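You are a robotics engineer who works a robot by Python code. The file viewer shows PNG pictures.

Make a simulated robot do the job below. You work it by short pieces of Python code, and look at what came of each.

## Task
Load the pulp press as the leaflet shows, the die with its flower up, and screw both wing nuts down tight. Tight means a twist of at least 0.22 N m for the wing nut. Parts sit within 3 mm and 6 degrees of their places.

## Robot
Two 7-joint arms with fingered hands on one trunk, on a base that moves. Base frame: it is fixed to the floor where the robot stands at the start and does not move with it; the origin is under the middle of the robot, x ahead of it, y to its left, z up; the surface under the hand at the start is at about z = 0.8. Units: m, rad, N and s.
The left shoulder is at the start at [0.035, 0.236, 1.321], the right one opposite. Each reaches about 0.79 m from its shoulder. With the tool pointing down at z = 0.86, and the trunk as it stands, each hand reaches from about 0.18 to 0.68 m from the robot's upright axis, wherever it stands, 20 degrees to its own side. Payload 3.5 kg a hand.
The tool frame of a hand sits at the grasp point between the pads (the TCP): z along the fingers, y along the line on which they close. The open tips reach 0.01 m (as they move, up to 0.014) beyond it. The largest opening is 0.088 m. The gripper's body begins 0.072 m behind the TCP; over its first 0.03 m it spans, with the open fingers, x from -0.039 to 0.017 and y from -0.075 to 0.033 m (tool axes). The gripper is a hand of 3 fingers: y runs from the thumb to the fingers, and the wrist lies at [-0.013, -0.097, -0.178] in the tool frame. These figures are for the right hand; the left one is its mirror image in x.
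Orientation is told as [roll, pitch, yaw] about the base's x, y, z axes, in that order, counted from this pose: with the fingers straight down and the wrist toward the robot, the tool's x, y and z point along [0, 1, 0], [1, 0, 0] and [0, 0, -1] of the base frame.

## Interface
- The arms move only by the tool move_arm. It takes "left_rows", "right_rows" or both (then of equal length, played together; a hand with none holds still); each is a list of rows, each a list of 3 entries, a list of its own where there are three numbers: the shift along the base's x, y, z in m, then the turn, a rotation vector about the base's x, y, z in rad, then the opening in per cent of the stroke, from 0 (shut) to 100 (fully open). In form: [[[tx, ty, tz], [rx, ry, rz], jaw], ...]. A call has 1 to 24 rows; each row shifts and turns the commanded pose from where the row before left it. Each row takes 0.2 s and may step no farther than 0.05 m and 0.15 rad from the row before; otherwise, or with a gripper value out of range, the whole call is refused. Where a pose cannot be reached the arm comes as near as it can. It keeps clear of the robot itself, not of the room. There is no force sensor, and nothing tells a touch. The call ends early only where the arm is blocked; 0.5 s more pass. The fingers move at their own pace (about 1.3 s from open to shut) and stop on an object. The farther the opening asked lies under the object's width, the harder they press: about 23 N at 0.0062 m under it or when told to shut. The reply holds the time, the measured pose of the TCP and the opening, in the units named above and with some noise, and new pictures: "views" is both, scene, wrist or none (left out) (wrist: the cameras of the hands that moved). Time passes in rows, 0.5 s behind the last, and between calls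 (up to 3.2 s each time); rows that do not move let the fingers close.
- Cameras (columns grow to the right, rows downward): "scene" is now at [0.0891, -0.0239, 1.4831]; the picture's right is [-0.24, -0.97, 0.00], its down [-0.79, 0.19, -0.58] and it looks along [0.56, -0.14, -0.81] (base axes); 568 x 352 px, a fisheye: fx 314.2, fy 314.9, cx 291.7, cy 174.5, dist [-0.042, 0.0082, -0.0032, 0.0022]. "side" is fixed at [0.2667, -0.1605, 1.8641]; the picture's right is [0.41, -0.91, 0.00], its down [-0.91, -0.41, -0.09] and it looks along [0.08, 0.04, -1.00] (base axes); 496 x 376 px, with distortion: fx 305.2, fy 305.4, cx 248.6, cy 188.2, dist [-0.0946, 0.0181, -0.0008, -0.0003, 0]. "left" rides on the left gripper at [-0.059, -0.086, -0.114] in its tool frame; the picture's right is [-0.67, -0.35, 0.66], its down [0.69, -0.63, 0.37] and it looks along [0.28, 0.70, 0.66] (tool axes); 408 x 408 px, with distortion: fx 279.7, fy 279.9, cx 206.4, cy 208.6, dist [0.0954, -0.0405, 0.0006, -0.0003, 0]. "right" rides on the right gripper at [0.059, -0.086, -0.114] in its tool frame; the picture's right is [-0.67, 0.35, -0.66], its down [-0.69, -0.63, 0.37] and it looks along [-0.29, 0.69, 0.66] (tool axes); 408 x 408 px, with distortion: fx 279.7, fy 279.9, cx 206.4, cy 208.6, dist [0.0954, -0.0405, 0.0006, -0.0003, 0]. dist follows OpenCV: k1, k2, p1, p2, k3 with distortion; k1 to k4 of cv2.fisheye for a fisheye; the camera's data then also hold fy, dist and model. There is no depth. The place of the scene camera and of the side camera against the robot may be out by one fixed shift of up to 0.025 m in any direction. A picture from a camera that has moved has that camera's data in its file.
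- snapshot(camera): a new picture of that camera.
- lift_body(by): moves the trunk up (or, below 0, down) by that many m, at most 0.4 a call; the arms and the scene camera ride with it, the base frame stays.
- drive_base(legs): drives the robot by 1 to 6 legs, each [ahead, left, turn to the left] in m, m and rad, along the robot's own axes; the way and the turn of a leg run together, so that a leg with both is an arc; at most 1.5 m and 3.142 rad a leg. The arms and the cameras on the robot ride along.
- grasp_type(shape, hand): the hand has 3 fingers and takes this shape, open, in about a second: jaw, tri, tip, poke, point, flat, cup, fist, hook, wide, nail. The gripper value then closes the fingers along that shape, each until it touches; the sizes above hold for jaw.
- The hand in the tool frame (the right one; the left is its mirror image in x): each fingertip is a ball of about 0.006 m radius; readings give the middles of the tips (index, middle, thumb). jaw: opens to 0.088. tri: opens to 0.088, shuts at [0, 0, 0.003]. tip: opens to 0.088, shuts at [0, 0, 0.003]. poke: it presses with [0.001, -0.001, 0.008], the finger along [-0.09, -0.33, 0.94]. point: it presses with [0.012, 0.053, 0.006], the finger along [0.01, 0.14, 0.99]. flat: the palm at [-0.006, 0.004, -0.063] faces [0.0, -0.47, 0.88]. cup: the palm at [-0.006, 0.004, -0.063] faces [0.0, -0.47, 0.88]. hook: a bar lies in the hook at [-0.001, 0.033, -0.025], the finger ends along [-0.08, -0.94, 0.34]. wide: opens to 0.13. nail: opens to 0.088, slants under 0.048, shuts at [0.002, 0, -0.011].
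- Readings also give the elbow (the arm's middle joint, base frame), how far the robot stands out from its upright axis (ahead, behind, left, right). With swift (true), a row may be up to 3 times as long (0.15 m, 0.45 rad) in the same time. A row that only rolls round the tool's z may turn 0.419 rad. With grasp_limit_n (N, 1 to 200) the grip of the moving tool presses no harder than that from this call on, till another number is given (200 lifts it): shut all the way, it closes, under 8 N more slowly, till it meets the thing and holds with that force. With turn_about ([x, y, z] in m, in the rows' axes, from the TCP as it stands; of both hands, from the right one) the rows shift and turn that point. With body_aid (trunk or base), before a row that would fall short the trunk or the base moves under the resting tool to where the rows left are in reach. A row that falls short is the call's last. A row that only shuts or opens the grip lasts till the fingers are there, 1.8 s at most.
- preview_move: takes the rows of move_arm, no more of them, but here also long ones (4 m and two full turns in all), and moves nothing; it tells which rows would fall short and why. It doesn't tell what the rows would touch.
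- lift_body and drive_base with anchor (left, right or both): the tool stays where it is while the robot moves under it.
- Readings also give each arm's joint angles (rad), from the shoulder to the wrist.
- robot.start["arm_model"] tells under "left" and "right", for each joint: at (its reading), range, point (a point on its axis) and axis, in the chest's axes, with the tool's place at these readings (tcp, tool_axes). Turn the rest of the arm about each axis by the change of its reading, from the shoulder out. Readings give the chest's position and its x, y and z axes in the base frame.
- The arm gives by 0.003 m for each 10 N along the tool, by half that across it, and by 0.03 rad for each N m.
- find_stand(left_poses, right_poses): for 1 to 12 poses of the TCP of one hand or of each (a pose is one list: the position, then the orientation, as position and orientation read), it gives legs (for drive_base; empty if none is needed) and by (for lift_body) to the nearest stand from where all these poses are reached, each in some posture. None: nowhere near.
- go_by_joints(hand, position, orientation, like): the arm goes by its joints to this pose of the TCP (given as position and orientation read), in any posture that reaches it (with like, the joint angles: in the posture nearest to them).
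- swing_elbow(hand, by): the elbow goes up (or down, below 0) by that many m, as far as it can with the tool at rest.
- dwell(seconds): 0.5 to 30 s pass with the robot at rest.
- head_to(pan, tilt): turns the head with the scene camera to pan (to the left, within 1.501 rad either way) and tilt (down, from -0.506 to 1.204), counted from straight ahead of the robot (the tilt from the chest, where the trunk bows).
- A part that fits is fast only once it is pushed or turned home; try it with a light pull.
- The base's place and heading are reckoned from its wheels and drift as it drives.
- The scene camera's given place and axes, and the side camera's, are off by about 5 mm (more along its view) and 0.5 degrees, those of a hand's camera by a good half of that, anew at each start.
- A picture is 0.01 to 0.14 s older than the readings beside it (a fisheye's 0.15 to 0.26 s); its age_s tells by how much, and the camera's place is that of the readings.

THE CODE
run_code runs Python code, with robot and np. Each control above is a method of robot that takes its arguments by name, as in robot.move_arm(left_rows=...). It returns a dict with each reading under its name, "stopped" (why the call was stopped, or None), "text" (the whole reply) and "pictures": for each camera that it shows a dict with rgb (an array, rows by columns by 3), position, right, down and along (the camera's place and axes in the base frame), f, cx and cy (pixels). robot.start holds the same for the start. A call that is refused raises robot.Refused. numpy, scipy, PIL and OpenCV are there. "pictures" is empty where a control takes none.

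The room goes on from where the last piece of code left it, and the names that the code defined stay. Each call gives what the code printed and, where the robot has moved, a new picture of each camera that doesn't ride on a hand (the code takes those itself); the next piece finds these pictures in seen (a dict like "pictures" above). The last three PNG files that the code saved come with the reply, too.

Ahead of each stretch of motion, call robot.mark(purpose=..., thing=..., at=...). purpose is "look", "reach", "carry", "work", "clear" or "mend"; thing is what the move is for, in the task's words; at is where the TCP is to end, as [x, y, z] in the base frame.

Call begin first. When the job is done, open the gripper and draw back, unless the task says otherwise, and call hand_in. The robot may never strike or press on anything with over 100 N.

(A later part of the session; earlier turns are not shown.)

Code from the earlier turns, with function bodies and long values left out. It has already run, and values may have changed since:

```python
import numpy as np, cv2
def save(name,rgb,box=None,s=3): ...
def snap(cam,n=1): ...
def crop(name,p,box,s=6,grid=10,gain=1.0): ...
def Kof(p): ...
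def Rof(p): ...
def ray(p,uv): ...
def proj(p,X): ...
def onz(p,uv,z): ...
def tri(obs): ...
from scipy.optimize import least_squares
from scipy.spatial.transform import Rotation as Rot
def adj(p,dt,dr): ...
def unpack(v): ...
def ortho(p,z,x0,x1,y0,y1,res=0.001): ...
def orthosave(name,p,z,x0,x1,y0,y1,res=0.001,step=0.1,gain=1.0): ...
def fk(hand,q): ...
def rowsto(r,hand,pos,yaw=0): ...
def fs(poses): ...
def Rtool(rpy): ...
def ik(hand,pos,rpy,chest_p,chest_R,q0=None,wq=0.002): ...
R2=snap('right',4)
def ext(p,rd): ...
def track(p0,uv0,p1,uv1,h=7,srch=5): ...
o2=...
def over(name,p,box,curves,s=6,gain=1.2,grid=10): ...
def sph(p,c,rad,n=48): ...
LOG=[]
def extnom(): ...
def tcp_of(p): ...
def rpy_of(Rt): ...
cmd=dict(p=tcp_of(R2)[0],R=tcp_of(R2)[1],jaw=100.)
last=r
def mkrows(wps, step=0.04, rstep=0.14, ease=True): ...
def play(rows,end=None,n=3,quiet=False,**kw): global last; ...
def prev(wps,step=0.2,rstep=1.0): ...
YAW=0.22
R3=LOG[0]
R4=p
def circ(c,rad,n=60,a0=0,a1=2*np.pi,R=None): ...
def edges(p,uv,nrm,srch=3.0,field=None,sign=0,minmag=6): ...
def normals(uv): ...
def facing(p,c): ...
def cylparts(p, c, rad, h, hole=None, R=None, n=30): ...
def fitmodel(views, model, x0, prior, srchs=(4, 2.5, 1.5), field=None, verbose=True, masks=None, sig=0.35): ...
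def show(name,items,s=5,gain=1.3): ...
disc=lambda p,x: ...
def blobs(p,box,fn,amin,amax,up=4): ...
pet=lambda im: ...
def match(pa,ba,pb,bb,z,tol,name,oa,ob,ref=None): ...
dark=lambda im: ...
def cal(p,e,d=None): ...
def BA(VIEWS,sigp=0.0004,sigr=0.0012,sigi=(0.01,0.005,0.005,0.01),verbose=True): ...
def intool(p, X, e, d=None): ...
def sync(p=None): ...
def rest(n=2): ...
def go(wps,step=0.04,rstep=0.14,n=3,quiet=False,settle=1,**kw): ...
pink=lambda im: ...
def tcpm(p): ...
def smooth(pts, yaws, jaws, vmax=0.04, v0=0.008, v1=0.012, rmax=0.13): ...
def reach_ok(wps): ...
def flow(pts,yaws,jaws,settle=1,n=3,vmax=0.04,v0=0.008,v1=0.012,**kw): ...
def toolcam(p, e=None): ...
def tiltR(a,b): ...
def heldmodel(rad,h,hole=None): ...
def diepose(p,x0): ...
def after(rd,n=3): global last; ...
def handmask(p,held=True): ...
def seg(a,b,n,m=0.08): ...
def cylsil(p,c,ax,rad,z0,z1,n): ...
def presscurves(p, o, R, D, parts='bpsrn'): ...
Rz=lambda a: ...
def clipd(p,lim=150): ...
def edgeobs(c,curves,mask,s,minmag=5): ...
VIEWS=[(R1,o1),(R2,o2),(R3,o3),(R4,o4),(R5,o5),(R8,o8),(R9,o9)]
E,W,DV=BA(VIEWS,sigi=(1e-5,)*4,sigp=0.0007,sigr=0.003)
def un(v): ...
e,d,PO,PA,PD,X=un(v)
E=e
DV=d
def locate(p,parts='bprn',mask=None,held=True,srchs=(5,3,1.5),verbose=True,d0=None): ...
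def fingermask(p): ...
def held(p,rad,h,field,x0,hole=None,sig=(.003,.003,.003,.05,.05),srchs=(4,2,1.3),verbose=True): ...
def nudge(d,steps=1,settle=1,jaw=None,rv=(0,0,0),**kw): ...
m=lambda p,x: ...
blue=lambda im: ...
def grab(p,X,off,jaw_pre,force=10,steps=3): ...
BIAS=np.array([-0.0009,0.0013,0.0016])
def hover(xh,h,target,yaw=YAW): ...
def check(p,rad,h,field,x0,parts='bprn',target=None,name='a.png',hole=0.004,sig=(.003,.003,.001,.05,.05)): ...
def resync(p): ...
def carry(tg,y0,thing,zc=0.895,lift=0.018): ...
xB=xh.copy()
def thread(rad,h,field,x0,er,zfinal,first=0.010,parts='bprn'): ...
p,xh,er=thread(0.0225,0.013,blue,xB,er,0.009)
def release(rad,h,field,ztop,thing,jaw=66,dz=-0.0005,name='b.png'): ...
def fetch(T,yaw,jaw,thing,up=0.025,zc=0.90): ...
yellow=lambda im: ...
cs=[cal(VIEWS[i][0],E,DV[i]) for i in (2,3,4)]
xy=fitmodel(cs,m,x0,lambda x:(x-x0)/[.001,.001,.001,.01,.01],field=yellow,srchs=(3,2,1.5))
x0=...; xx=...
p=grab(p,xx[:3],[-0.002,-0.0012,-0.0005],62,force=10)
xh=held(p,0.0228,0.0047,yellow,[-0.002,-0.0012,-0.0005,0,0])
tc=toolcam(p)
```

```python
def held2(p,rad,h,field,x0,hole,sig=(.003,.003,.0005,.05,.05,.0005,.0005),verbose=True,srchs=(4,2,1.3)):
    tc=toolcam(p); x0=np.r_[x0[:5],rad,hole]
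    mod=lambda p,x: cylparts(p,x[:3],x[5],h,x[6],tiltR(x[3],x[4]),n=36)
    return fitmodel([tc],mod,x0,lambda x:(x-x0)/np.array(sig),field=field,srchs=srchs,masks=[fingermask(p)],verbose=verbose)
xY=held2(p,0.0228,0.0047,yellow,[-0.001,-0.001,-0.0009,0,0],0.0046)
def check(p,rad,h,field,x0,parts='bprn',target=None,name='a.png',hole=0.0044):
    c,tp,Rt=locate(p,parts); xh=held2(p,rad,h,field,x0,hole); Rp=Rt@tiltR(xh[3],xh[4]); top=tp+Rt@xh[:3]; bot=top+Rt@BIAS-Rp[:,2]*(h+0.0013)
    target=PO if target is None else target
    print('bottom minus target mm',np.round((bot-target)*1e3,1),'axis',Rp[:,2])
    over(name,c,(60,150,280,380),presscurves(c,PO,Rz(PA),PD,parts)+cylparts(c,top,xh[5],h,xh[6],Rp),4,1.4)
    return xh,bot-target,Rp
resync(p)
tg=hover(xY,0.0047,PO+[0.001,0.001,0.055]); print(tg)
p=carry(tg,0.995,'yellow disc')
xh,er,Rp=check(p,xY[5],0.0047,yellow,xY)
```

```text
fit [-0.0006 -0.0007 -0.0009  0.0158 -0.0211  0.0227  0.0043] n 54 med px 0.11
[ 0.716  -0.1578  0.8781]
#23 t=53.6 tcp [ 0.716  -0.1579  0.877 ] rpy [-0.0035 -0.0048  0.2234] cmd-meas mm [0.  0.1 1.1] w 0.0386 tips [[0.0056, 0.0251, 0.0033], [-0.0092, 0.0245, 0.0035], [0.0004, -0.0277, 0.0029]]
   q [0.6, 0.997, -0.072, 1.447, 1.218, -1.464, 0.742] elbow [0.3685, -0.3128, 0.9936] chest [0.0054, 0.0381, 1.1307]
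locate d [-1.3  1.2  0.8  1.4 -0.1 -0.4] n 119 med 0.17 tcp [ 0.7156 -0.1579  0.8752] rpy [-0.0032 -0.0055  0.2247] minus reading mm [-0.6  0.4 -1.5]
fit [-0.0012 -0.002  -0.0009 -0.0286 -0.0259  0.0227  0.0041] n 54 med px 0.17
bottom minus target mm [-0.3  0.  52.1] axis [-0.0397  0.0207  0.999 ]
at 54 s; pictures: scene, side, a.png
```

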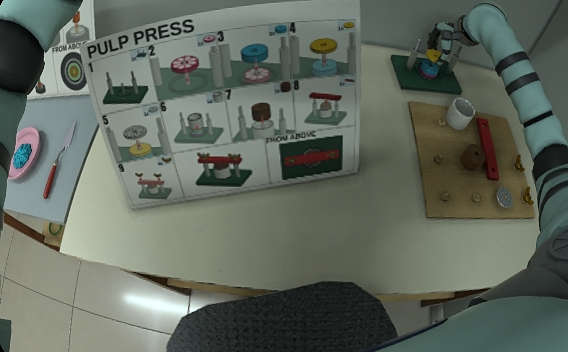

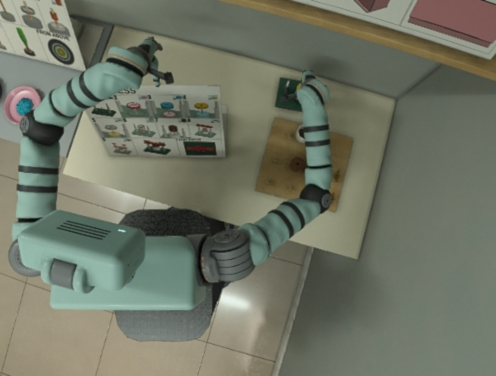

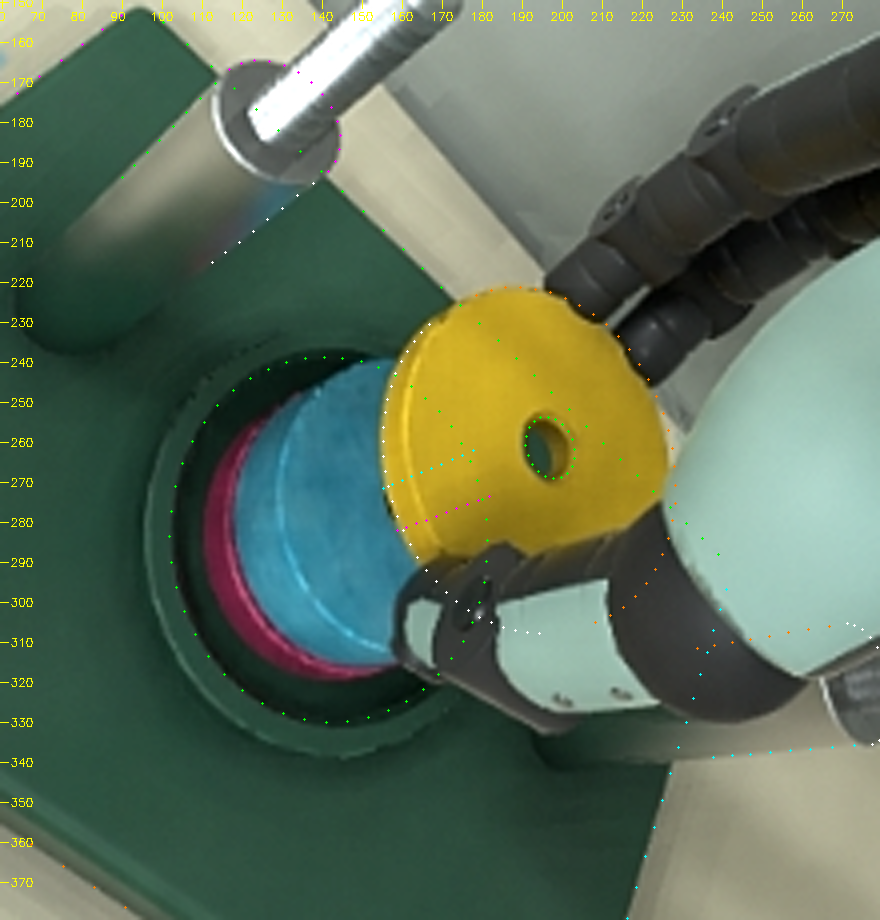

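```python
p,xh,er=thread(xY[5],0.0047,yellow,xY,er,0.0243)
```

```text
#24 t=55.3 tcp [ 0.716  -0.1574  0.8646] rpy [-0.0028 -0.0039  0.2247] cmd-meas mm [ 0.4 -0.4  3.5] w 0.0388 tips [[0.0056, 0.0251, 0.0033], [-0.009, 0.0255, 0.004], [-0.001, -0.0274, 0.0027]]
   q [0.59, 0.969, -0.059, 1.44, 1.189, -1.454, 0.726] elbow [0.3612, -0.3137, 0.9855] chest [0.0058, 0.0382, 1.1298]
locate d [-1.   0.4  0.3  1.2  1.7  0.3] n 121 med 0.2 tcp [ 0.7158 -0.1572  0.8638] rpy [-0.0032 -0.0059  0.2247] minus reading mm [-0.2  0.4 -1. ]
fit [-0.0013 -0.002  -0.0009 -0.0474 -0.0064  0.0224  0.0041] n 56 med px 0.19
bottom minus target mm [ 0.1  0.8 40.7] axis [-0.0541 -0.0025  0.9985]
#25 t=56.4 tcp [ 0.7152 -0.1568  0.8495] rpy [-0.0036 -0.0048  0.224 ] cmd-meas mm [ 1.1 -1.4  2.2] w 0.0387 tips [[0.0055, 0.026, 0.0038], [-0.0091, 0.0267, 0.0031], [0.0013, -0.0256, 0.002]]
   q [0.574, 0.949, -0.066, 1.421, 1.157, -1.408, 0.703] elbow [0.3618, -0.3086, 0.9768] chest [0.0055, 0.0379, 1.1299]
locate d [-0.4  1.2  1.2  1.  -0.1  0.7] n 119 med 0.18 tcp [ 0.7154 -0.1575  0.8481] rpy [-0.0027 -0.0056  0.2243] minus reading mm [-0.5 -0.2 -1.8]
fit [-0.0014 -0.0018 -0.0008 -0.0047 -0.0322  0.0224  0.0048] n 48 med px 0.12
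bottom minus target mm [-0.4  0.2 24.9] axis [-0.0178  0.0317  0.9993]
at 56 s; pictures: scene, side, b.png, a.png
```

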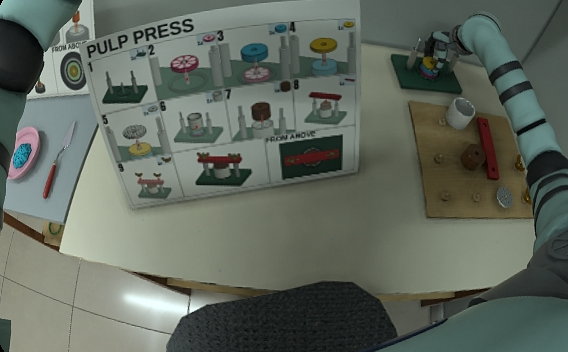

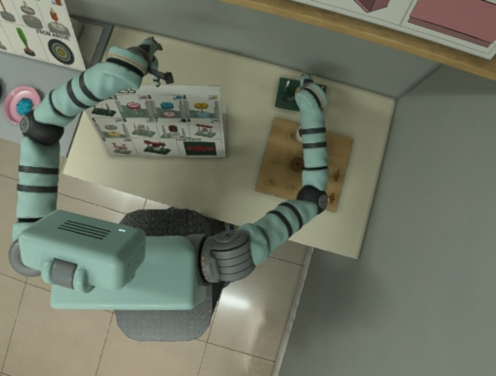

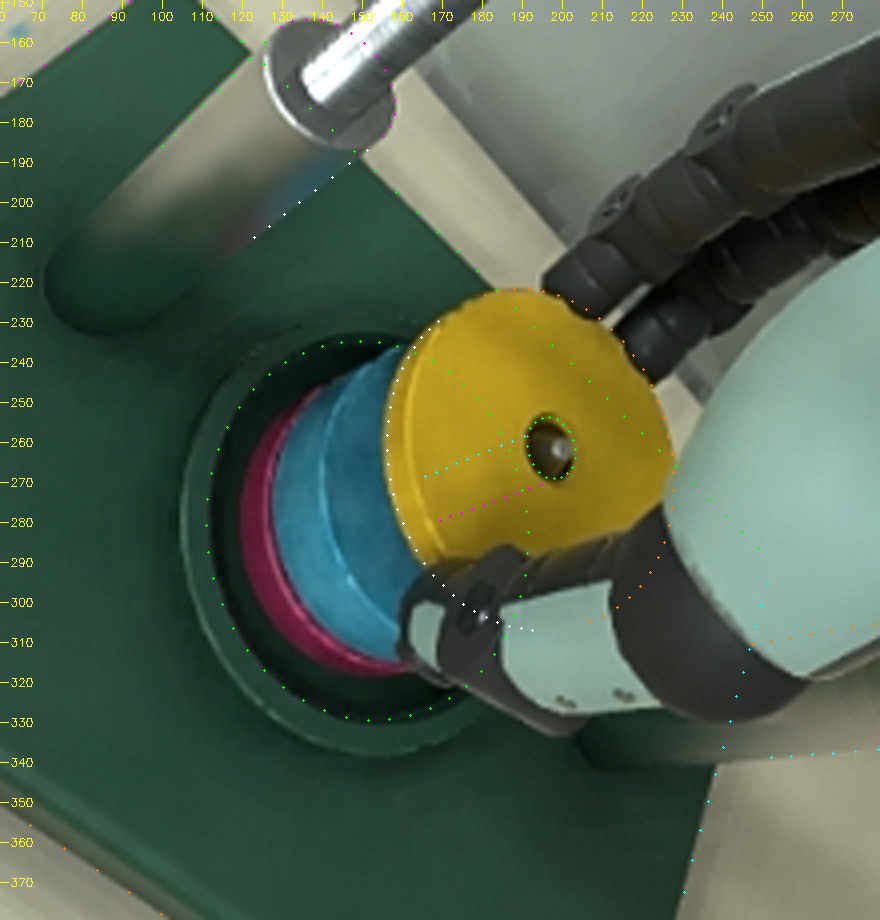

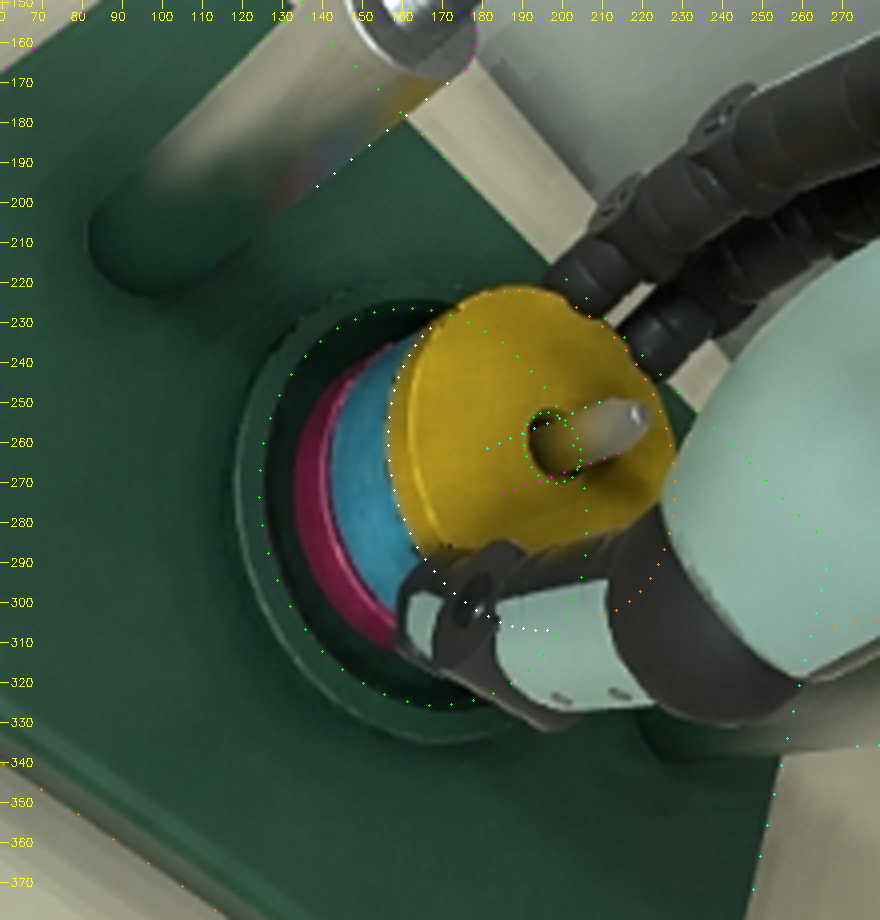

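```python
c2=cal(R2,E,DV[1]);c4=cal(R4,E,DV[3]);c3=cal(R3,E,DV[2])
s2=blobs(R2,(0,238,68,303),dark,3,20); s4=blobs(R4,(155,365,222,408),dark,3,25)
best=[]
for z in np.arange(0.818,0.832,0.0005):
    A=onz(c2,s2[:,:2],z);Bq=onz(c4,s4[:,:2],z); d=np.linalg.norm(A[:,None]-Bq[None],axis=2).min(0); best.append((np.median(d),z))
print(sorted(best)[:3]); zs=min(best)[1]
SV=onz(c2,o2['sieve'],zs); print(SV,np.sort(np.linalg.norm(onz(c2,s2[:,:2],zs)-SV,axis=1)))
p,xx=release(0.0228,0.0047,yellow,0.029,'yellow disc',dz=-0.001)
if abs(xx[2]-PO[2]-0.029)<0.002:
    resync(p)
    p=fetch(SV+[0.001,0.001,0],1.1,66,'sieve')
    over('a.png',cal(p,E),(90,170,290,370),cylparts(cal(p,E),SV,0.0228,0.003,0.004),5,1.3);
```

```text
[(np.float64(0.00020157922349751332), np.float64(0.826999999999999)), (np.float64(0.0002473688854253976), np.float64(0.826499999999999)), (np.float64(0.0003694293753891644), np.float64(0.8274999999999989))]
[ 0.4039 -0.3244  0.827 ] [0.008  0.008  0.0082 0.0086 0.0089 0.009  0.0092 0.0094 0.0128 0.0128 0.0129 0.013  0.0132 0.0132 0.0135 0.0135 0.0138 0.0138 0.014  0.0141 0.0142 0.0142
 0.0175 0.0176 0.0176 0.0176 0.0177 0.0178 0.0179 0.0181 0.0181 0.0182 0.0184 0.0185 0.0186 0.0186 0.0187 0.0188 0.0189 0.0189 0.0189 0.019  0.024 ]
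#26 t=57.8 tcp [ 0.7149 -0.1564  0.8491] rpy [-0.0035 -0.0041  0.2242] cmd-meas mm [ 1.4 -1.8  1.6] w 0.056 tips [[0.0049, 0.0348, 0.0033], [-0.0097, 0.0346, 0.0032], [-0.0006, -0.0348, 0.0013]]
   q [0.574, 0.949, -0.066, 1.421, 1.157, -1.408, 0.703] elbow [0.3618, -0.3086, 0.9768] chest [0.0055, 0.0383, 1.1299]
locate d [-0.5  1.2  1.2  1.3  0.4  0.4] n 116 med 0.15 tcp [ 0.7151 -0.1571  0.8476] rpy [-0.0029 -0.0053  0.2246] minus reading mm [-0.5 -0.2 -1.8]
fit [ 0.7159 -0.16    0.8444  0.0229  0.0048] n 44 med px 0.09
top minus PO mm [ 0.0544  0.2544 28.012 ]
#27 t=61.2 tcp [ 0.4055 -0.3241  0.853 ] rpy [0.0059 0.0008 1.1029] cmd-meas mm [-0.5  0.6 -1. ] w 0.0562 tips [[0.0049, 0.0348, 0.0033], [-0.0097, 0.0346, 0.0032], [-0.0006, -0.0348, 0.0013]]
   q [-0.532, 0.773, 0.84, 2.016, 2.152, -1.745, -0.412] elbow [0.0908, -0.4222, 0.9761] chest [0.0046, 0.0386, 1.131]
at 61 s; pictures: scene, side, b.png, a.png
```

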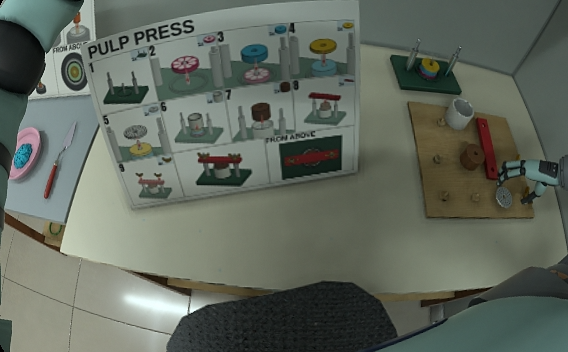

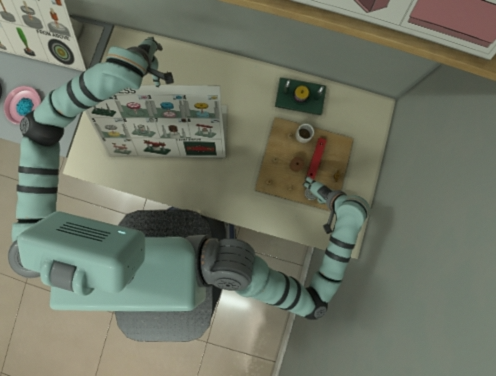

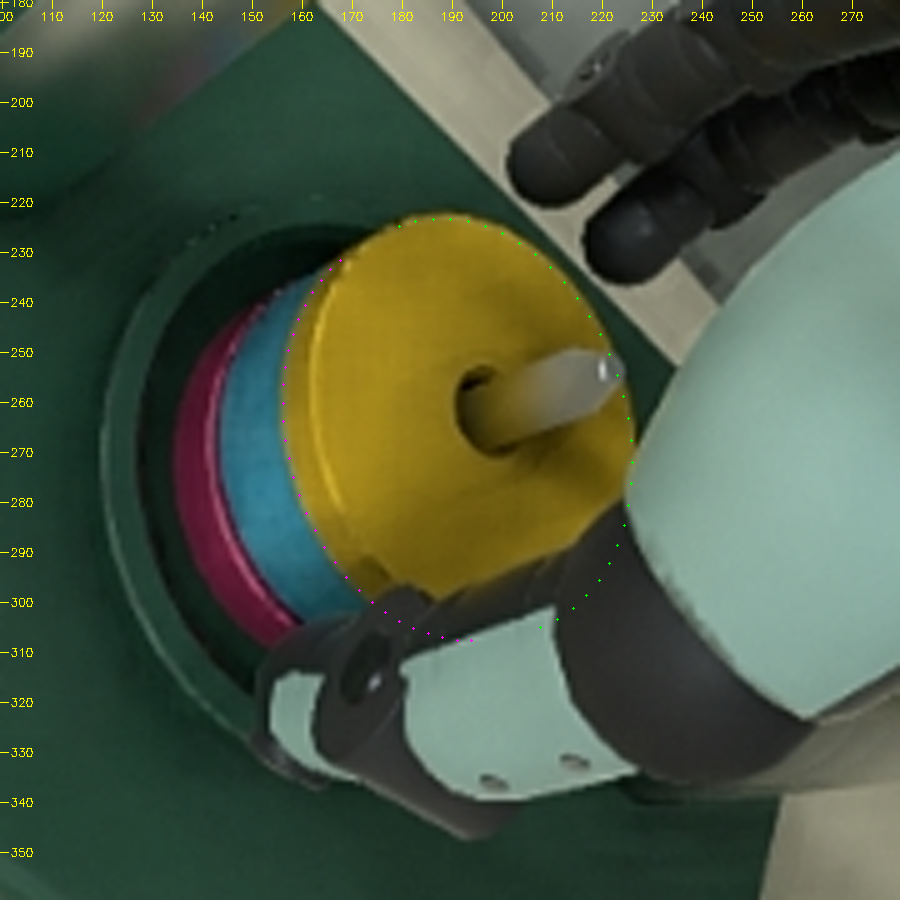

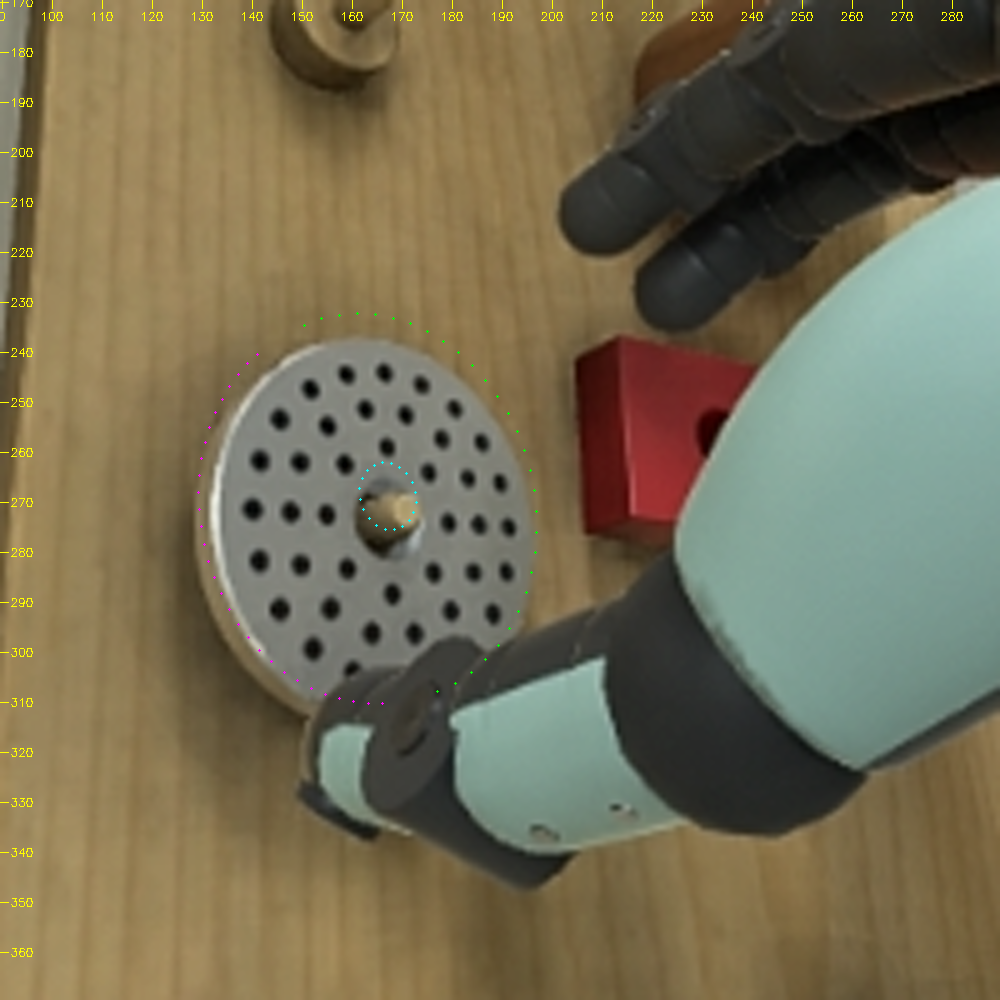

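```python
A=onz(c2,s2[:,:2],zs); rr=np.linalg.norm(A-SV,axis=1); A=A[rr<0.021]; rr=rr[rr<0.021]; ring=(rr>0.011).astype(int)+(rr>0.016)
o=least_squares(lambda v:np.linalg.norm(A[:,:2]-v[:2],axis=1)-v[2:][ring],np.r_[SV[:2],0.0086,0.0135,0.018],x_scale=0.001); print(o.x,np.std(o.fun))
SV=np.r_[o.x[:2],zs]; HP=A-SV
def sievefit(c,x0,box,Rbase=np.eye(3),thr=62,sig=(.004,.004,.004,.03,.03,.5)):
    b=blobs(c,box,lambda im:im.mean(2)<thr,3,30); x=np.array(x0,float); x0=x.copy()
    mod=lambda x:x[:3]+HP@(Rot.from_rotvec([x[3],x[4],0]).as_matrix()@Rbase@Rz(x[5])).T
    for tol in (4.5,3,1.2):
        u=proj(c,mod(x)); d=np.linalg.norm(b[:,None,:2]-u[None],axis=2); j=d.argmin(1); ok=d.min(1)<tol
        o=least_squares(lambda x:np.r_[((proj(c,mod(x))[j]-b[:,:2])[ok]/0.15).ravel(),(x-x0)/np.array(sig)],x,x_scale=[.001]*3+[.01]*3,loss='soft_l1'); x=o.x
    print('sieve',x,'n',ok.sum(),'med px',round(float(np.median(abs(o.fun[:-6])))*0.15,2)); return x
c=cal(p,E); x0=np.r_[onz(c,(167.3,273.7),zs),0,0,0]
xs=sievefit(c,x0,(130,235,200,305))
over('a.png',c,(120,220,210,320),[circ(xs[:3],0.0228,80),circ(xs[:3]-[0,0,0.004],0.0228,80),xs[:3]+HP@Rz(xs[5]).T],10,1.3);
```

```text
[ 0.4047 -0.3245  0.0087  0.0135  0.0183] 3.7354620493704434e-05
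sieve [ 0.4055 -0.3265  0.8253 -0.0098  0.0064  0.0022] n 38 med px 0.02
at 61 s; pictures: a.png
```

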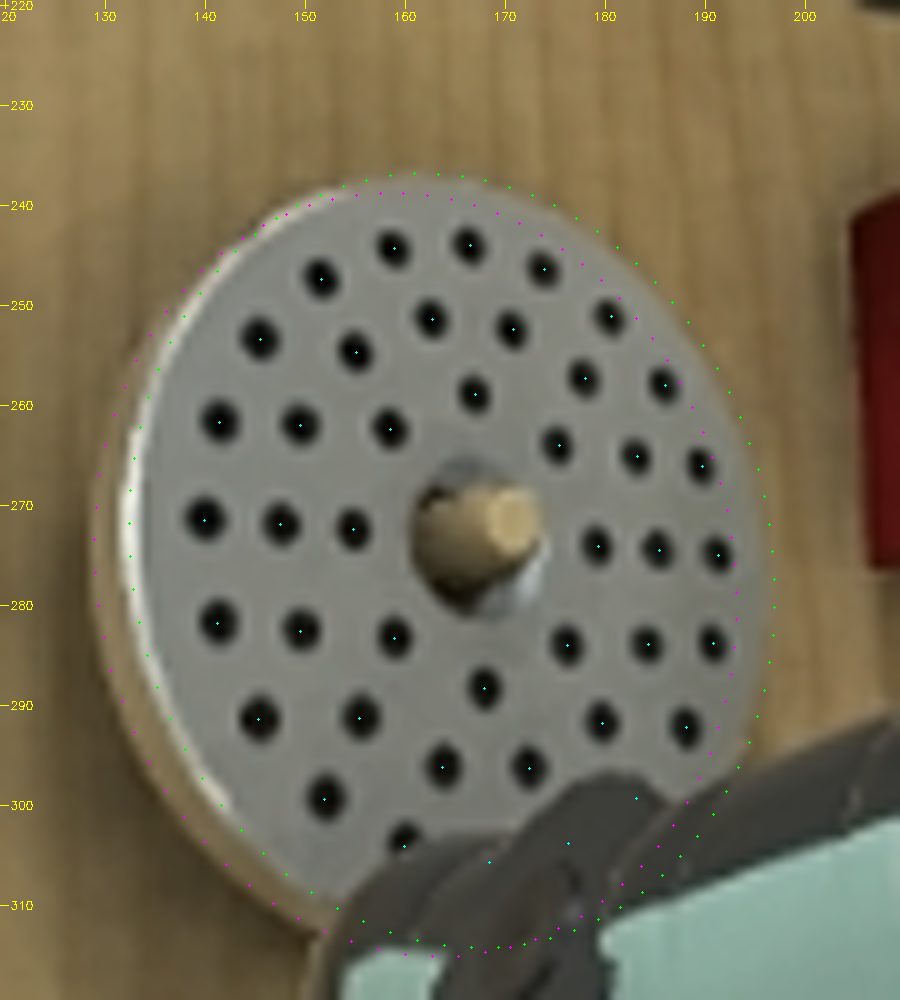

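```python
pS0=p
p=grab(p,xs[:3],[-0.0018,-0.0008,-0.0005],60,force=10)
tc=toolcam(p); Rb=tcp_of(pS0)[1].T
def sievetool(p,x0):
    tc=toolcam(p); return sievefit(tc,x0,(160,215,230,295),Rbase=Rb,thr=58,sig=(.004,.004,.004,.1,.1,.5))
xS=sievetool(p,[-0.0018,-0.0008,-0.0005,0,0,0])
over('a.png',tc,(120,180,270,340),heldmodel(0.0228,0.004,0.004)(tc,xS)+[xS[:3]+HP@(Rot.from_rotvec([xS[3],xS[4],0]).as_matrix()@Rb@Rz(xS[5])).T],6,1.3);
```

```text
delta mm [ -1.2075  -0.9583 -28.2137]
#28 t=63.3 tcp [ 0.4042 -0.3255  0.8251] rpy [ 0.0066 -0.0016  1.1038] cmd-meas mm [-0.5  1.1 -1.4] w 0.0387 tips [[0.0054, 0.0247, 0.0031], [-0.0095, 0.0259, 0.0047], [0.0001, -0.0256, 0.0037]]
   q [-0.499, 0.709, 0.801, 1.986, 2.093, -1.754, -0.464] elbow [0.0839, -0.4114, 0.9555] chest [0.0034, 0.0403, 1.1305]
sieve [-0.0031 -0.0016  0.001   0.0045  0.0025  0.01  ] n 29 med px 0.04
at 63 s; pictures: scene, side, a.png
```

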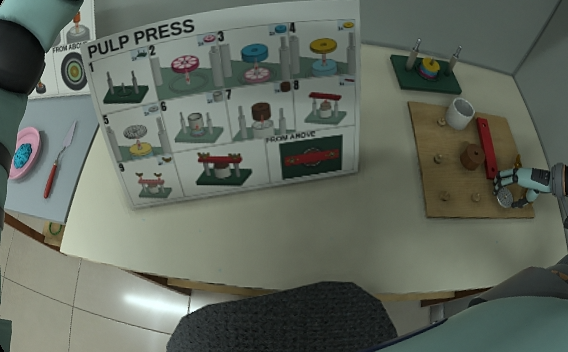

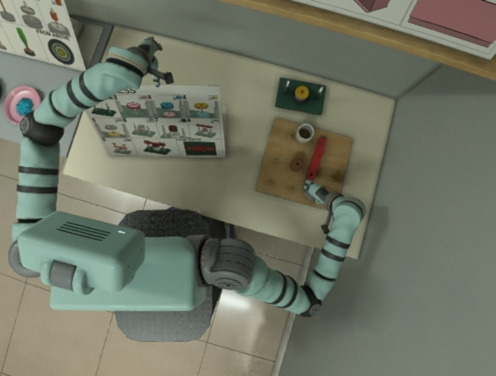

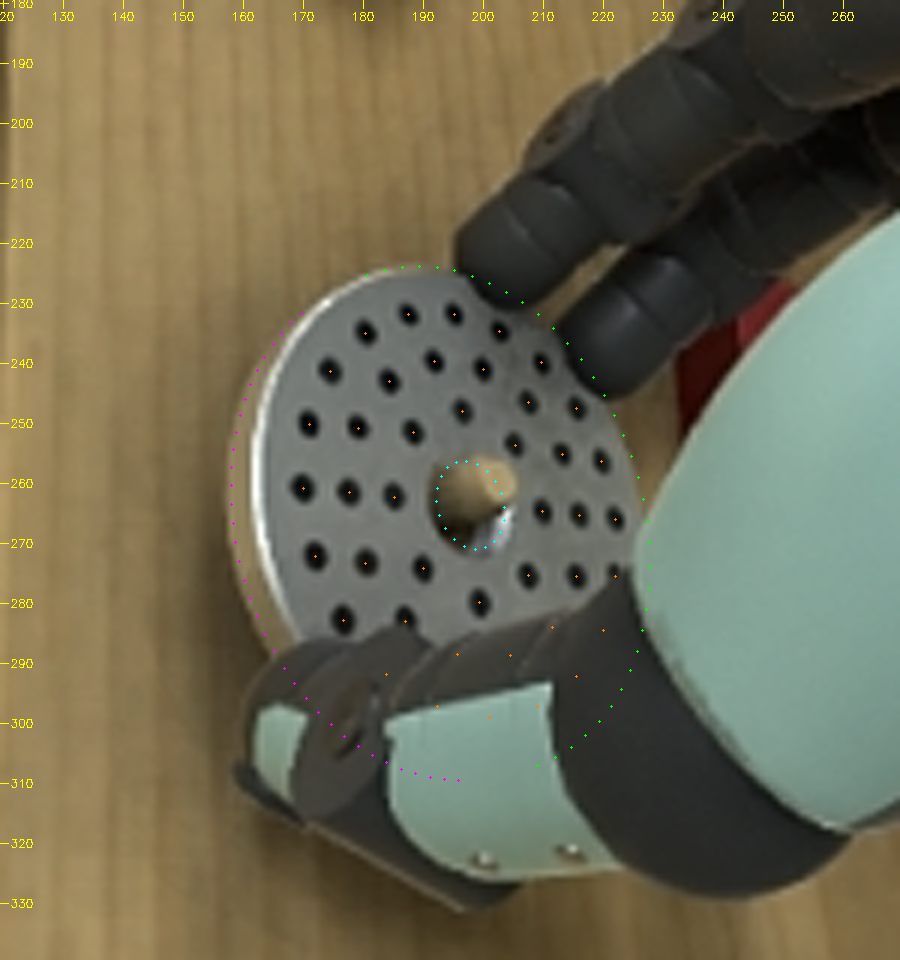

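```python
def checkS(p,x0,name='a.png'):
    c,tp,Rt=locate(p); xh=sievetool(p,x0); Rp=Rt@tiltR(xh[3],xh[4]); top=tp+Rt@xh[:3]; bot=top+Rt@BIAS*0.7-Rp[:,2]*0.005
    print('bottom minus target mm',np.round((bot-PO)*1e3,1),'axis',Rp[:,2])
    over(name,c,(60,150,280,380),presscurves(c,PO,Rz(PA),PD,'bprn')+cylparts(c,top,0.0228,0.004,0.004,Rp),4,1.4)
    return xh,bot-PO,Rp
resync(p)
robot.mark(purpose='carry',thing='sieve',at=[0.716,-0.157,0.878])
p=play([[[0,0,0.006],[0,0,0],0],[[0,0,0.01],[0,0,0],0]])
x1=sievetool(p,xS)
if np.linalg.norm(x1[:3]-xS[:3])<0.002 and np.hypot(*x1[3:5])<0.08:
    xS=x1; tg=hover(xS,0.0037,PO+[0.0005,0.0005,0.055]); print(tg)
    p=carry(tg,1.1,'sieve',lift=0.008)
    xS,er,Rp=checkS(p,xS)
else: crop('a.png',p,(120,180,270,340),6)
```

```text
#29 t=64.8 tcp [ 0.4043 -0.3263  0.8401] rpy [ 0.005  -0.      1.1028] cmd-meas mm [-0.2  1.8  2.1] w 0.0322 tips [[0.0047, 0.0205, 0.0028], [-0.0099, 0.0236, 0.0026], [0.0004, -0.0207, 0.0018]]
   q [-0.517, 0.744, 0.824, 1.998, 2.128, -1.752, -0.442] elbow [0.0895, -0.417, 0.967] chest [0.0035, 0.0401, 1.1305]
sieve [-0.0043 -0.0002  0.0018  0.2234 -0.1461 -0.2443] n 5 med px 0.03
at 65 s; pictures: scene, side, a.png
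```

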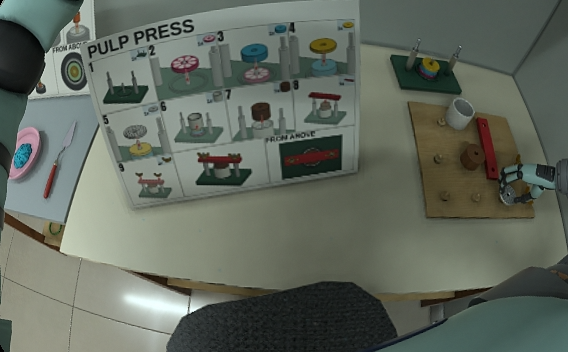

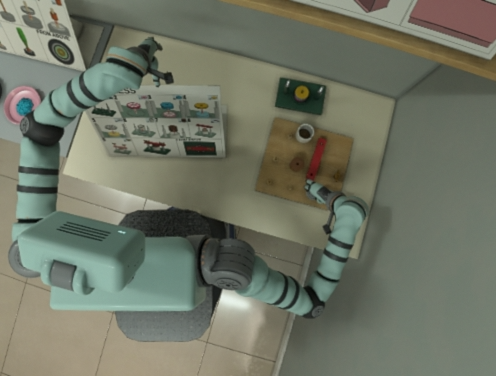

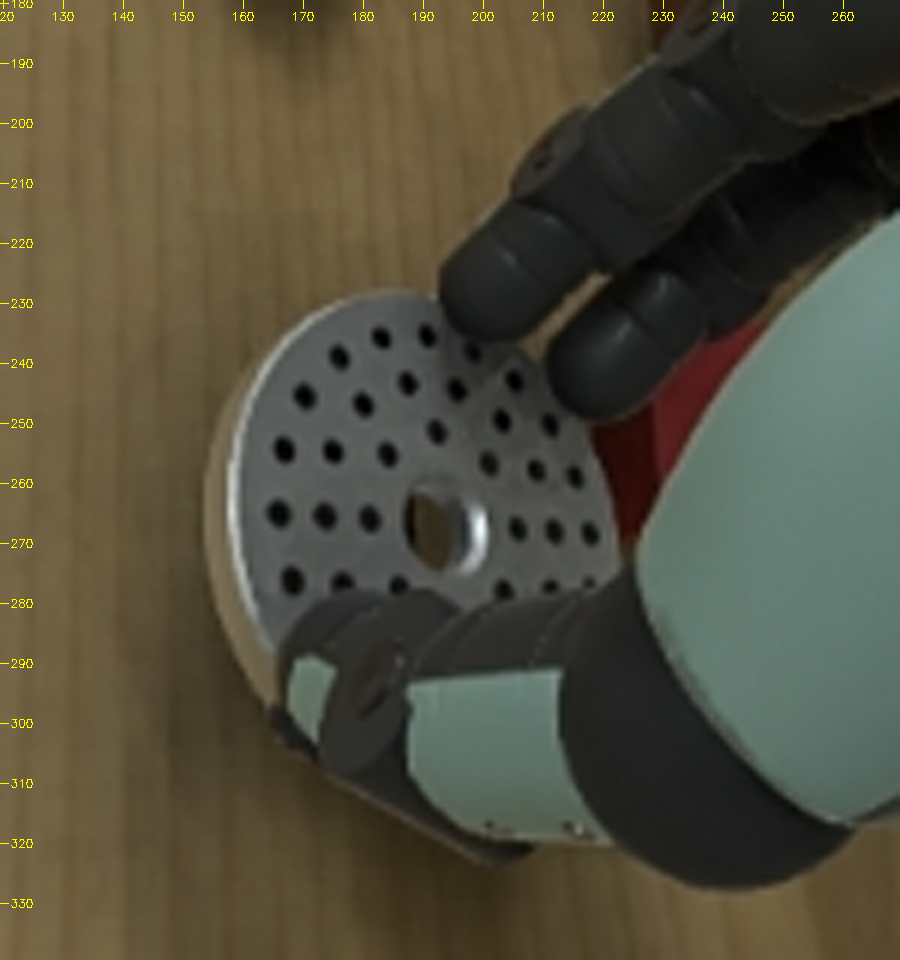

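```python
q=snap('right',3); q['rd']=last
tc=toolcam(q); d=ray(tc,(193.3,267.2)); g=tc['position']+d*(0.0055-tc['position'][2])/d[2]; print(g)
def sievetool(p,x0,thr=45):
    tc=toolcam(p); return sievefit(tc,x0,(155,215,230,295),Rbase=Rb,thr=thr,sig=(.004,.004,.004,.1,.1,.5))
x1=sievetool(q,[*g,0,0,0],40)
tp,Rt=tcpm(p); print('sieve top now',tp+Rt@x1[:3],' was',tcpm(LOG[28])[0]+tcpm(LOG[28])[1]@xS[:3])
over('a.png',tc,(120,180,270,340),heldmodel(0.0228,0.004,0.004)(tc,x1)+[x1[:3]+HP@(Rot.from_rotvec([x1[3],x1[4],0]).as_matrix()@Rb@Rz(x1[5])).T],6,1.3);
crop('b.png',snap('scene',4),(470,160,560,225),10,gain=1.5);
```

```text
[-0.0038 -0.0022  0.0055]
sieve [-0.0041 -0.0017  0.0057  0.0029 -0.0061  0.028 ] n 29 med px 0.06
sieve top now [ 0.4071 -0.3292  0.8344]  was [ 0.4061 -0.3273  0.8251]
at 65 s; pictures: a.png, b.png
```

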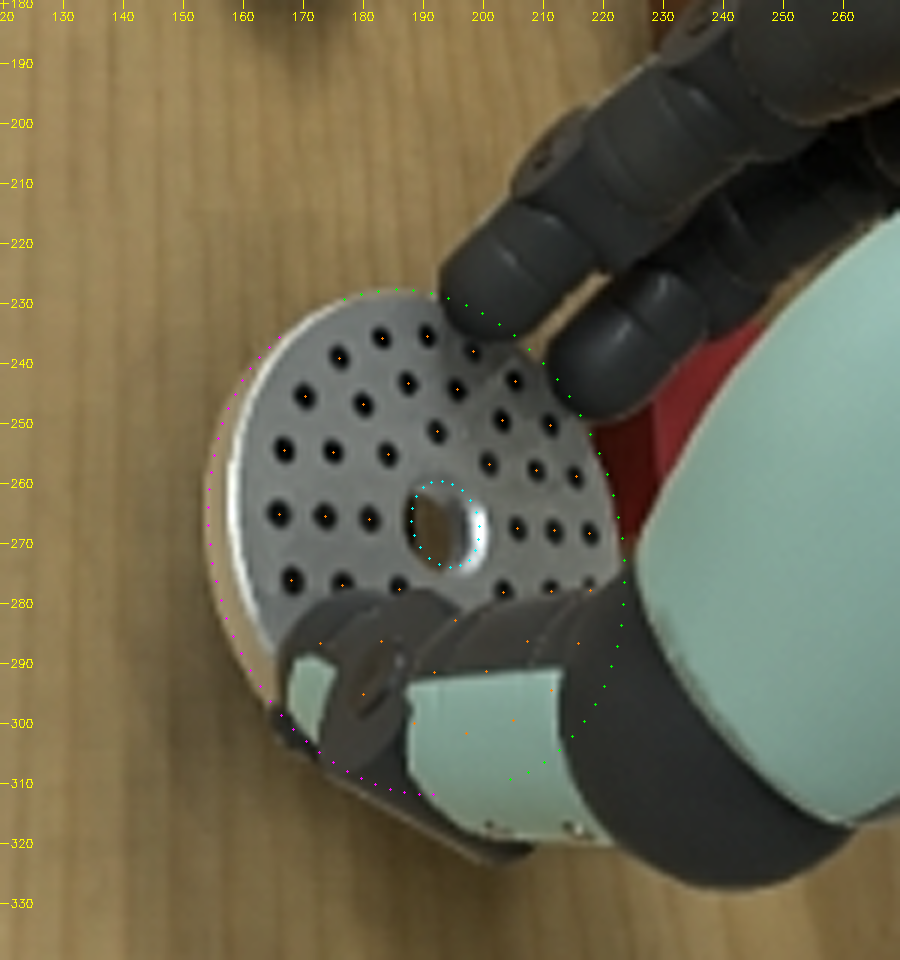

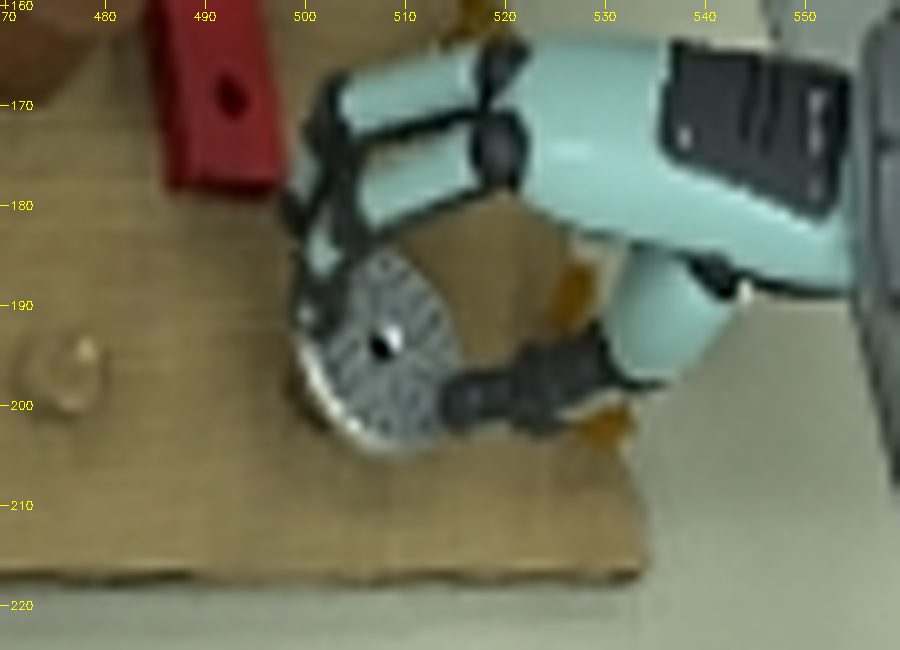

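```python
robot.mark(purpose='mend',thing='sieve',at=list(map(float,cmd['p']+[-0.001,0.0017,-0.009])))
p=play([[[-0.001,0.0017,-0.001],[0,0,0],0],[[0,0,-0.004],[0,0,0],0],[[0,0,-0.0035],[0,0,0],0],[[0,0,0],[0,0,0],60]])
tc=toolcam(p); crop('a.png',p,(120,180,270,340),6,gain=1.3)
tp,Rt=tcpm(p); g=Rt.T@(np.array([0.4058,-0.327,0.8252])-tp); print(g)
x1=sievetool(p,[*g,0,0,0.028],45); print(tp+Rt@x1[:3])
```

```text
#30 t=66.5 tcp [ 0.4016 -0.3241  0.8317] rpy [ 0.0067 -0.0002  1.1021] cmd-meas mm [1.5 1.3 1.9] w 0.0503 tips [[0.0055, 0.0319, 0.0031], [-0.0095, 0.0315, 0.0029], [0.0001, -0.0323, 0.0025]]
   q [-0.51, 0.724, 0.805, 2.0, 2.101, -1.744, -0.452] elbow [0.0879, -0.4129, 0.9593] chest [0.0035, 0.0401, 1.1305]
[-0.0045 -0.0017  0.0069]
sieve [-0.0038 -0.0015  0.0067  0.0086  0.0016  0.0296] n 37 med px 0.03
[ 0.4053 -0.3266  0.8254]
at 67 s; pictures: scene, side, a.png
```

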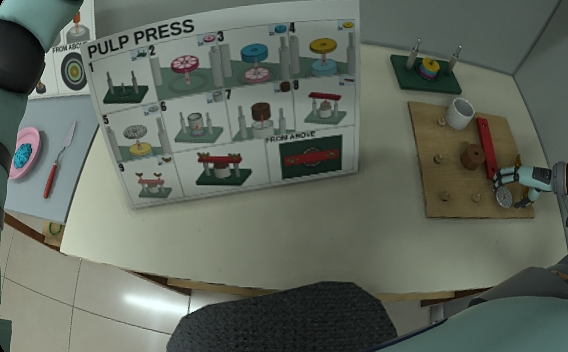

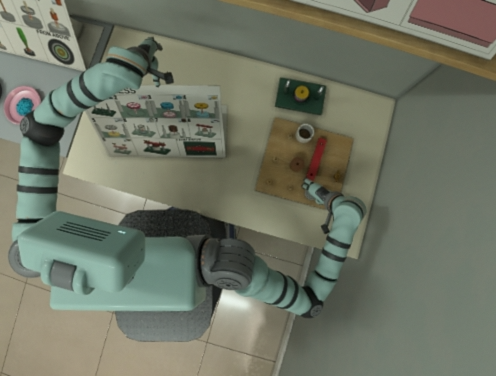

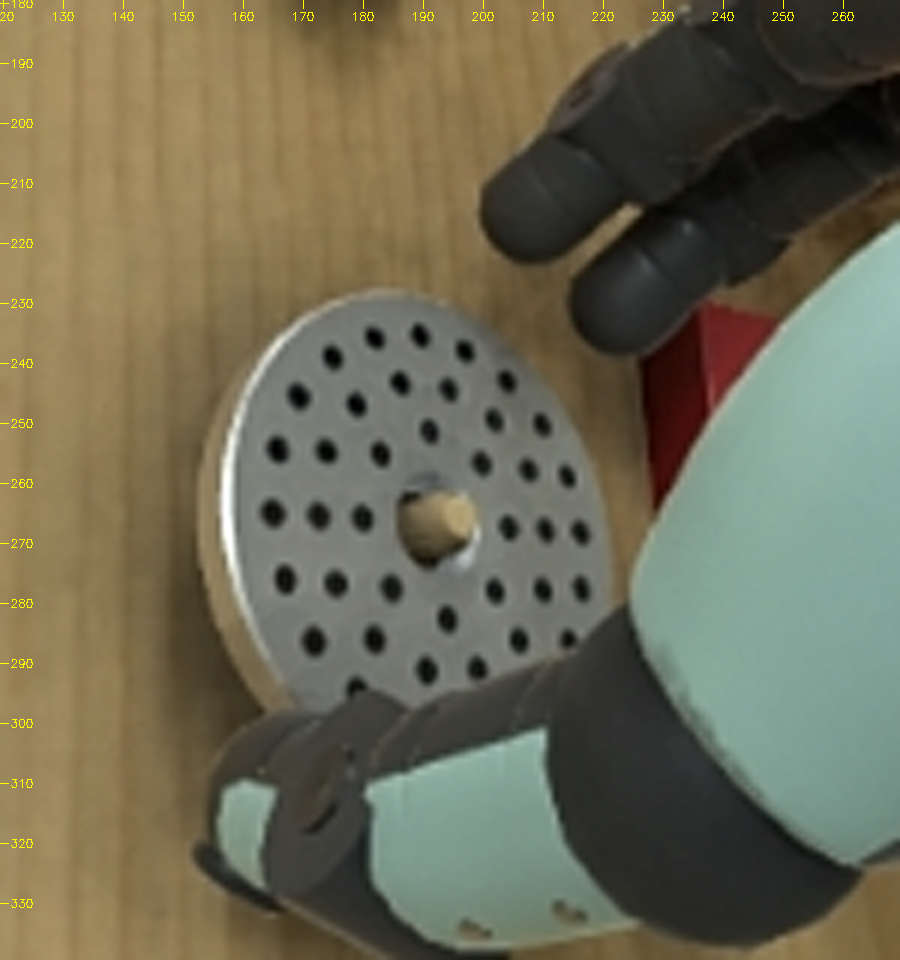

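```python
d=Rt@(x1[:3]-np.array([-0.002,-0.0012,-0.0022])); print(d)
robot.mark(purpose='mend',thing='sieve',at=list(map(float,tp+d)))
p=play([[[float(d[0]),float(d[1]),float(d[2]/2)],[0,0,0],60],[[0,0,float(d[2]/2)],[0,0,0],60],[[0,0,0],[0,0,0],60],[[0,0,0],[0,0,0],0]],grasp_limit_n=10)
xS=sievetool(p,[-0.002,-0.0012,-0.0022,0,0,0.028],45)
tc=toolcam(p); over('a.png',tc,(120,180,270,340),heldmodel(0.0228,0.004,0.004)(tc,xS)+[xS[:3]+HP@(Rot.from_rotvec([xS[3],xS[4],0]).as_matrix()@Rb@Rz(xS[5])).T],6,1.3);
```

```text
[ 0.0014 -0.0011 -0.009 ]
#31 t=68.7 tcp [ 0.4045 -0.3249  0.8228] rpy [ 0.0056 -0.0002  1.102 ] cmd-meas mm [0.  1.  1.9] w 0.0391 tips [[0.0051, 0.0243, 0.0033], [-0.0092, 0.0256, 0.0032], [-0.0004, -0.0257, 0.0009]]
   q [-0.496, 0.714, 0.789, 1.977, 2.084, -1.74, -0.475] elbow [0.0878, -0.4112, 0.957] chest [0.0035, 0.0401, 1.1305]
sieve [-0.0023 -0.0014 -0.0019  0.0005  0.0236  0.0307] n 33 med px 0.03
at 69 s; pictures: scene, side, a.png
```

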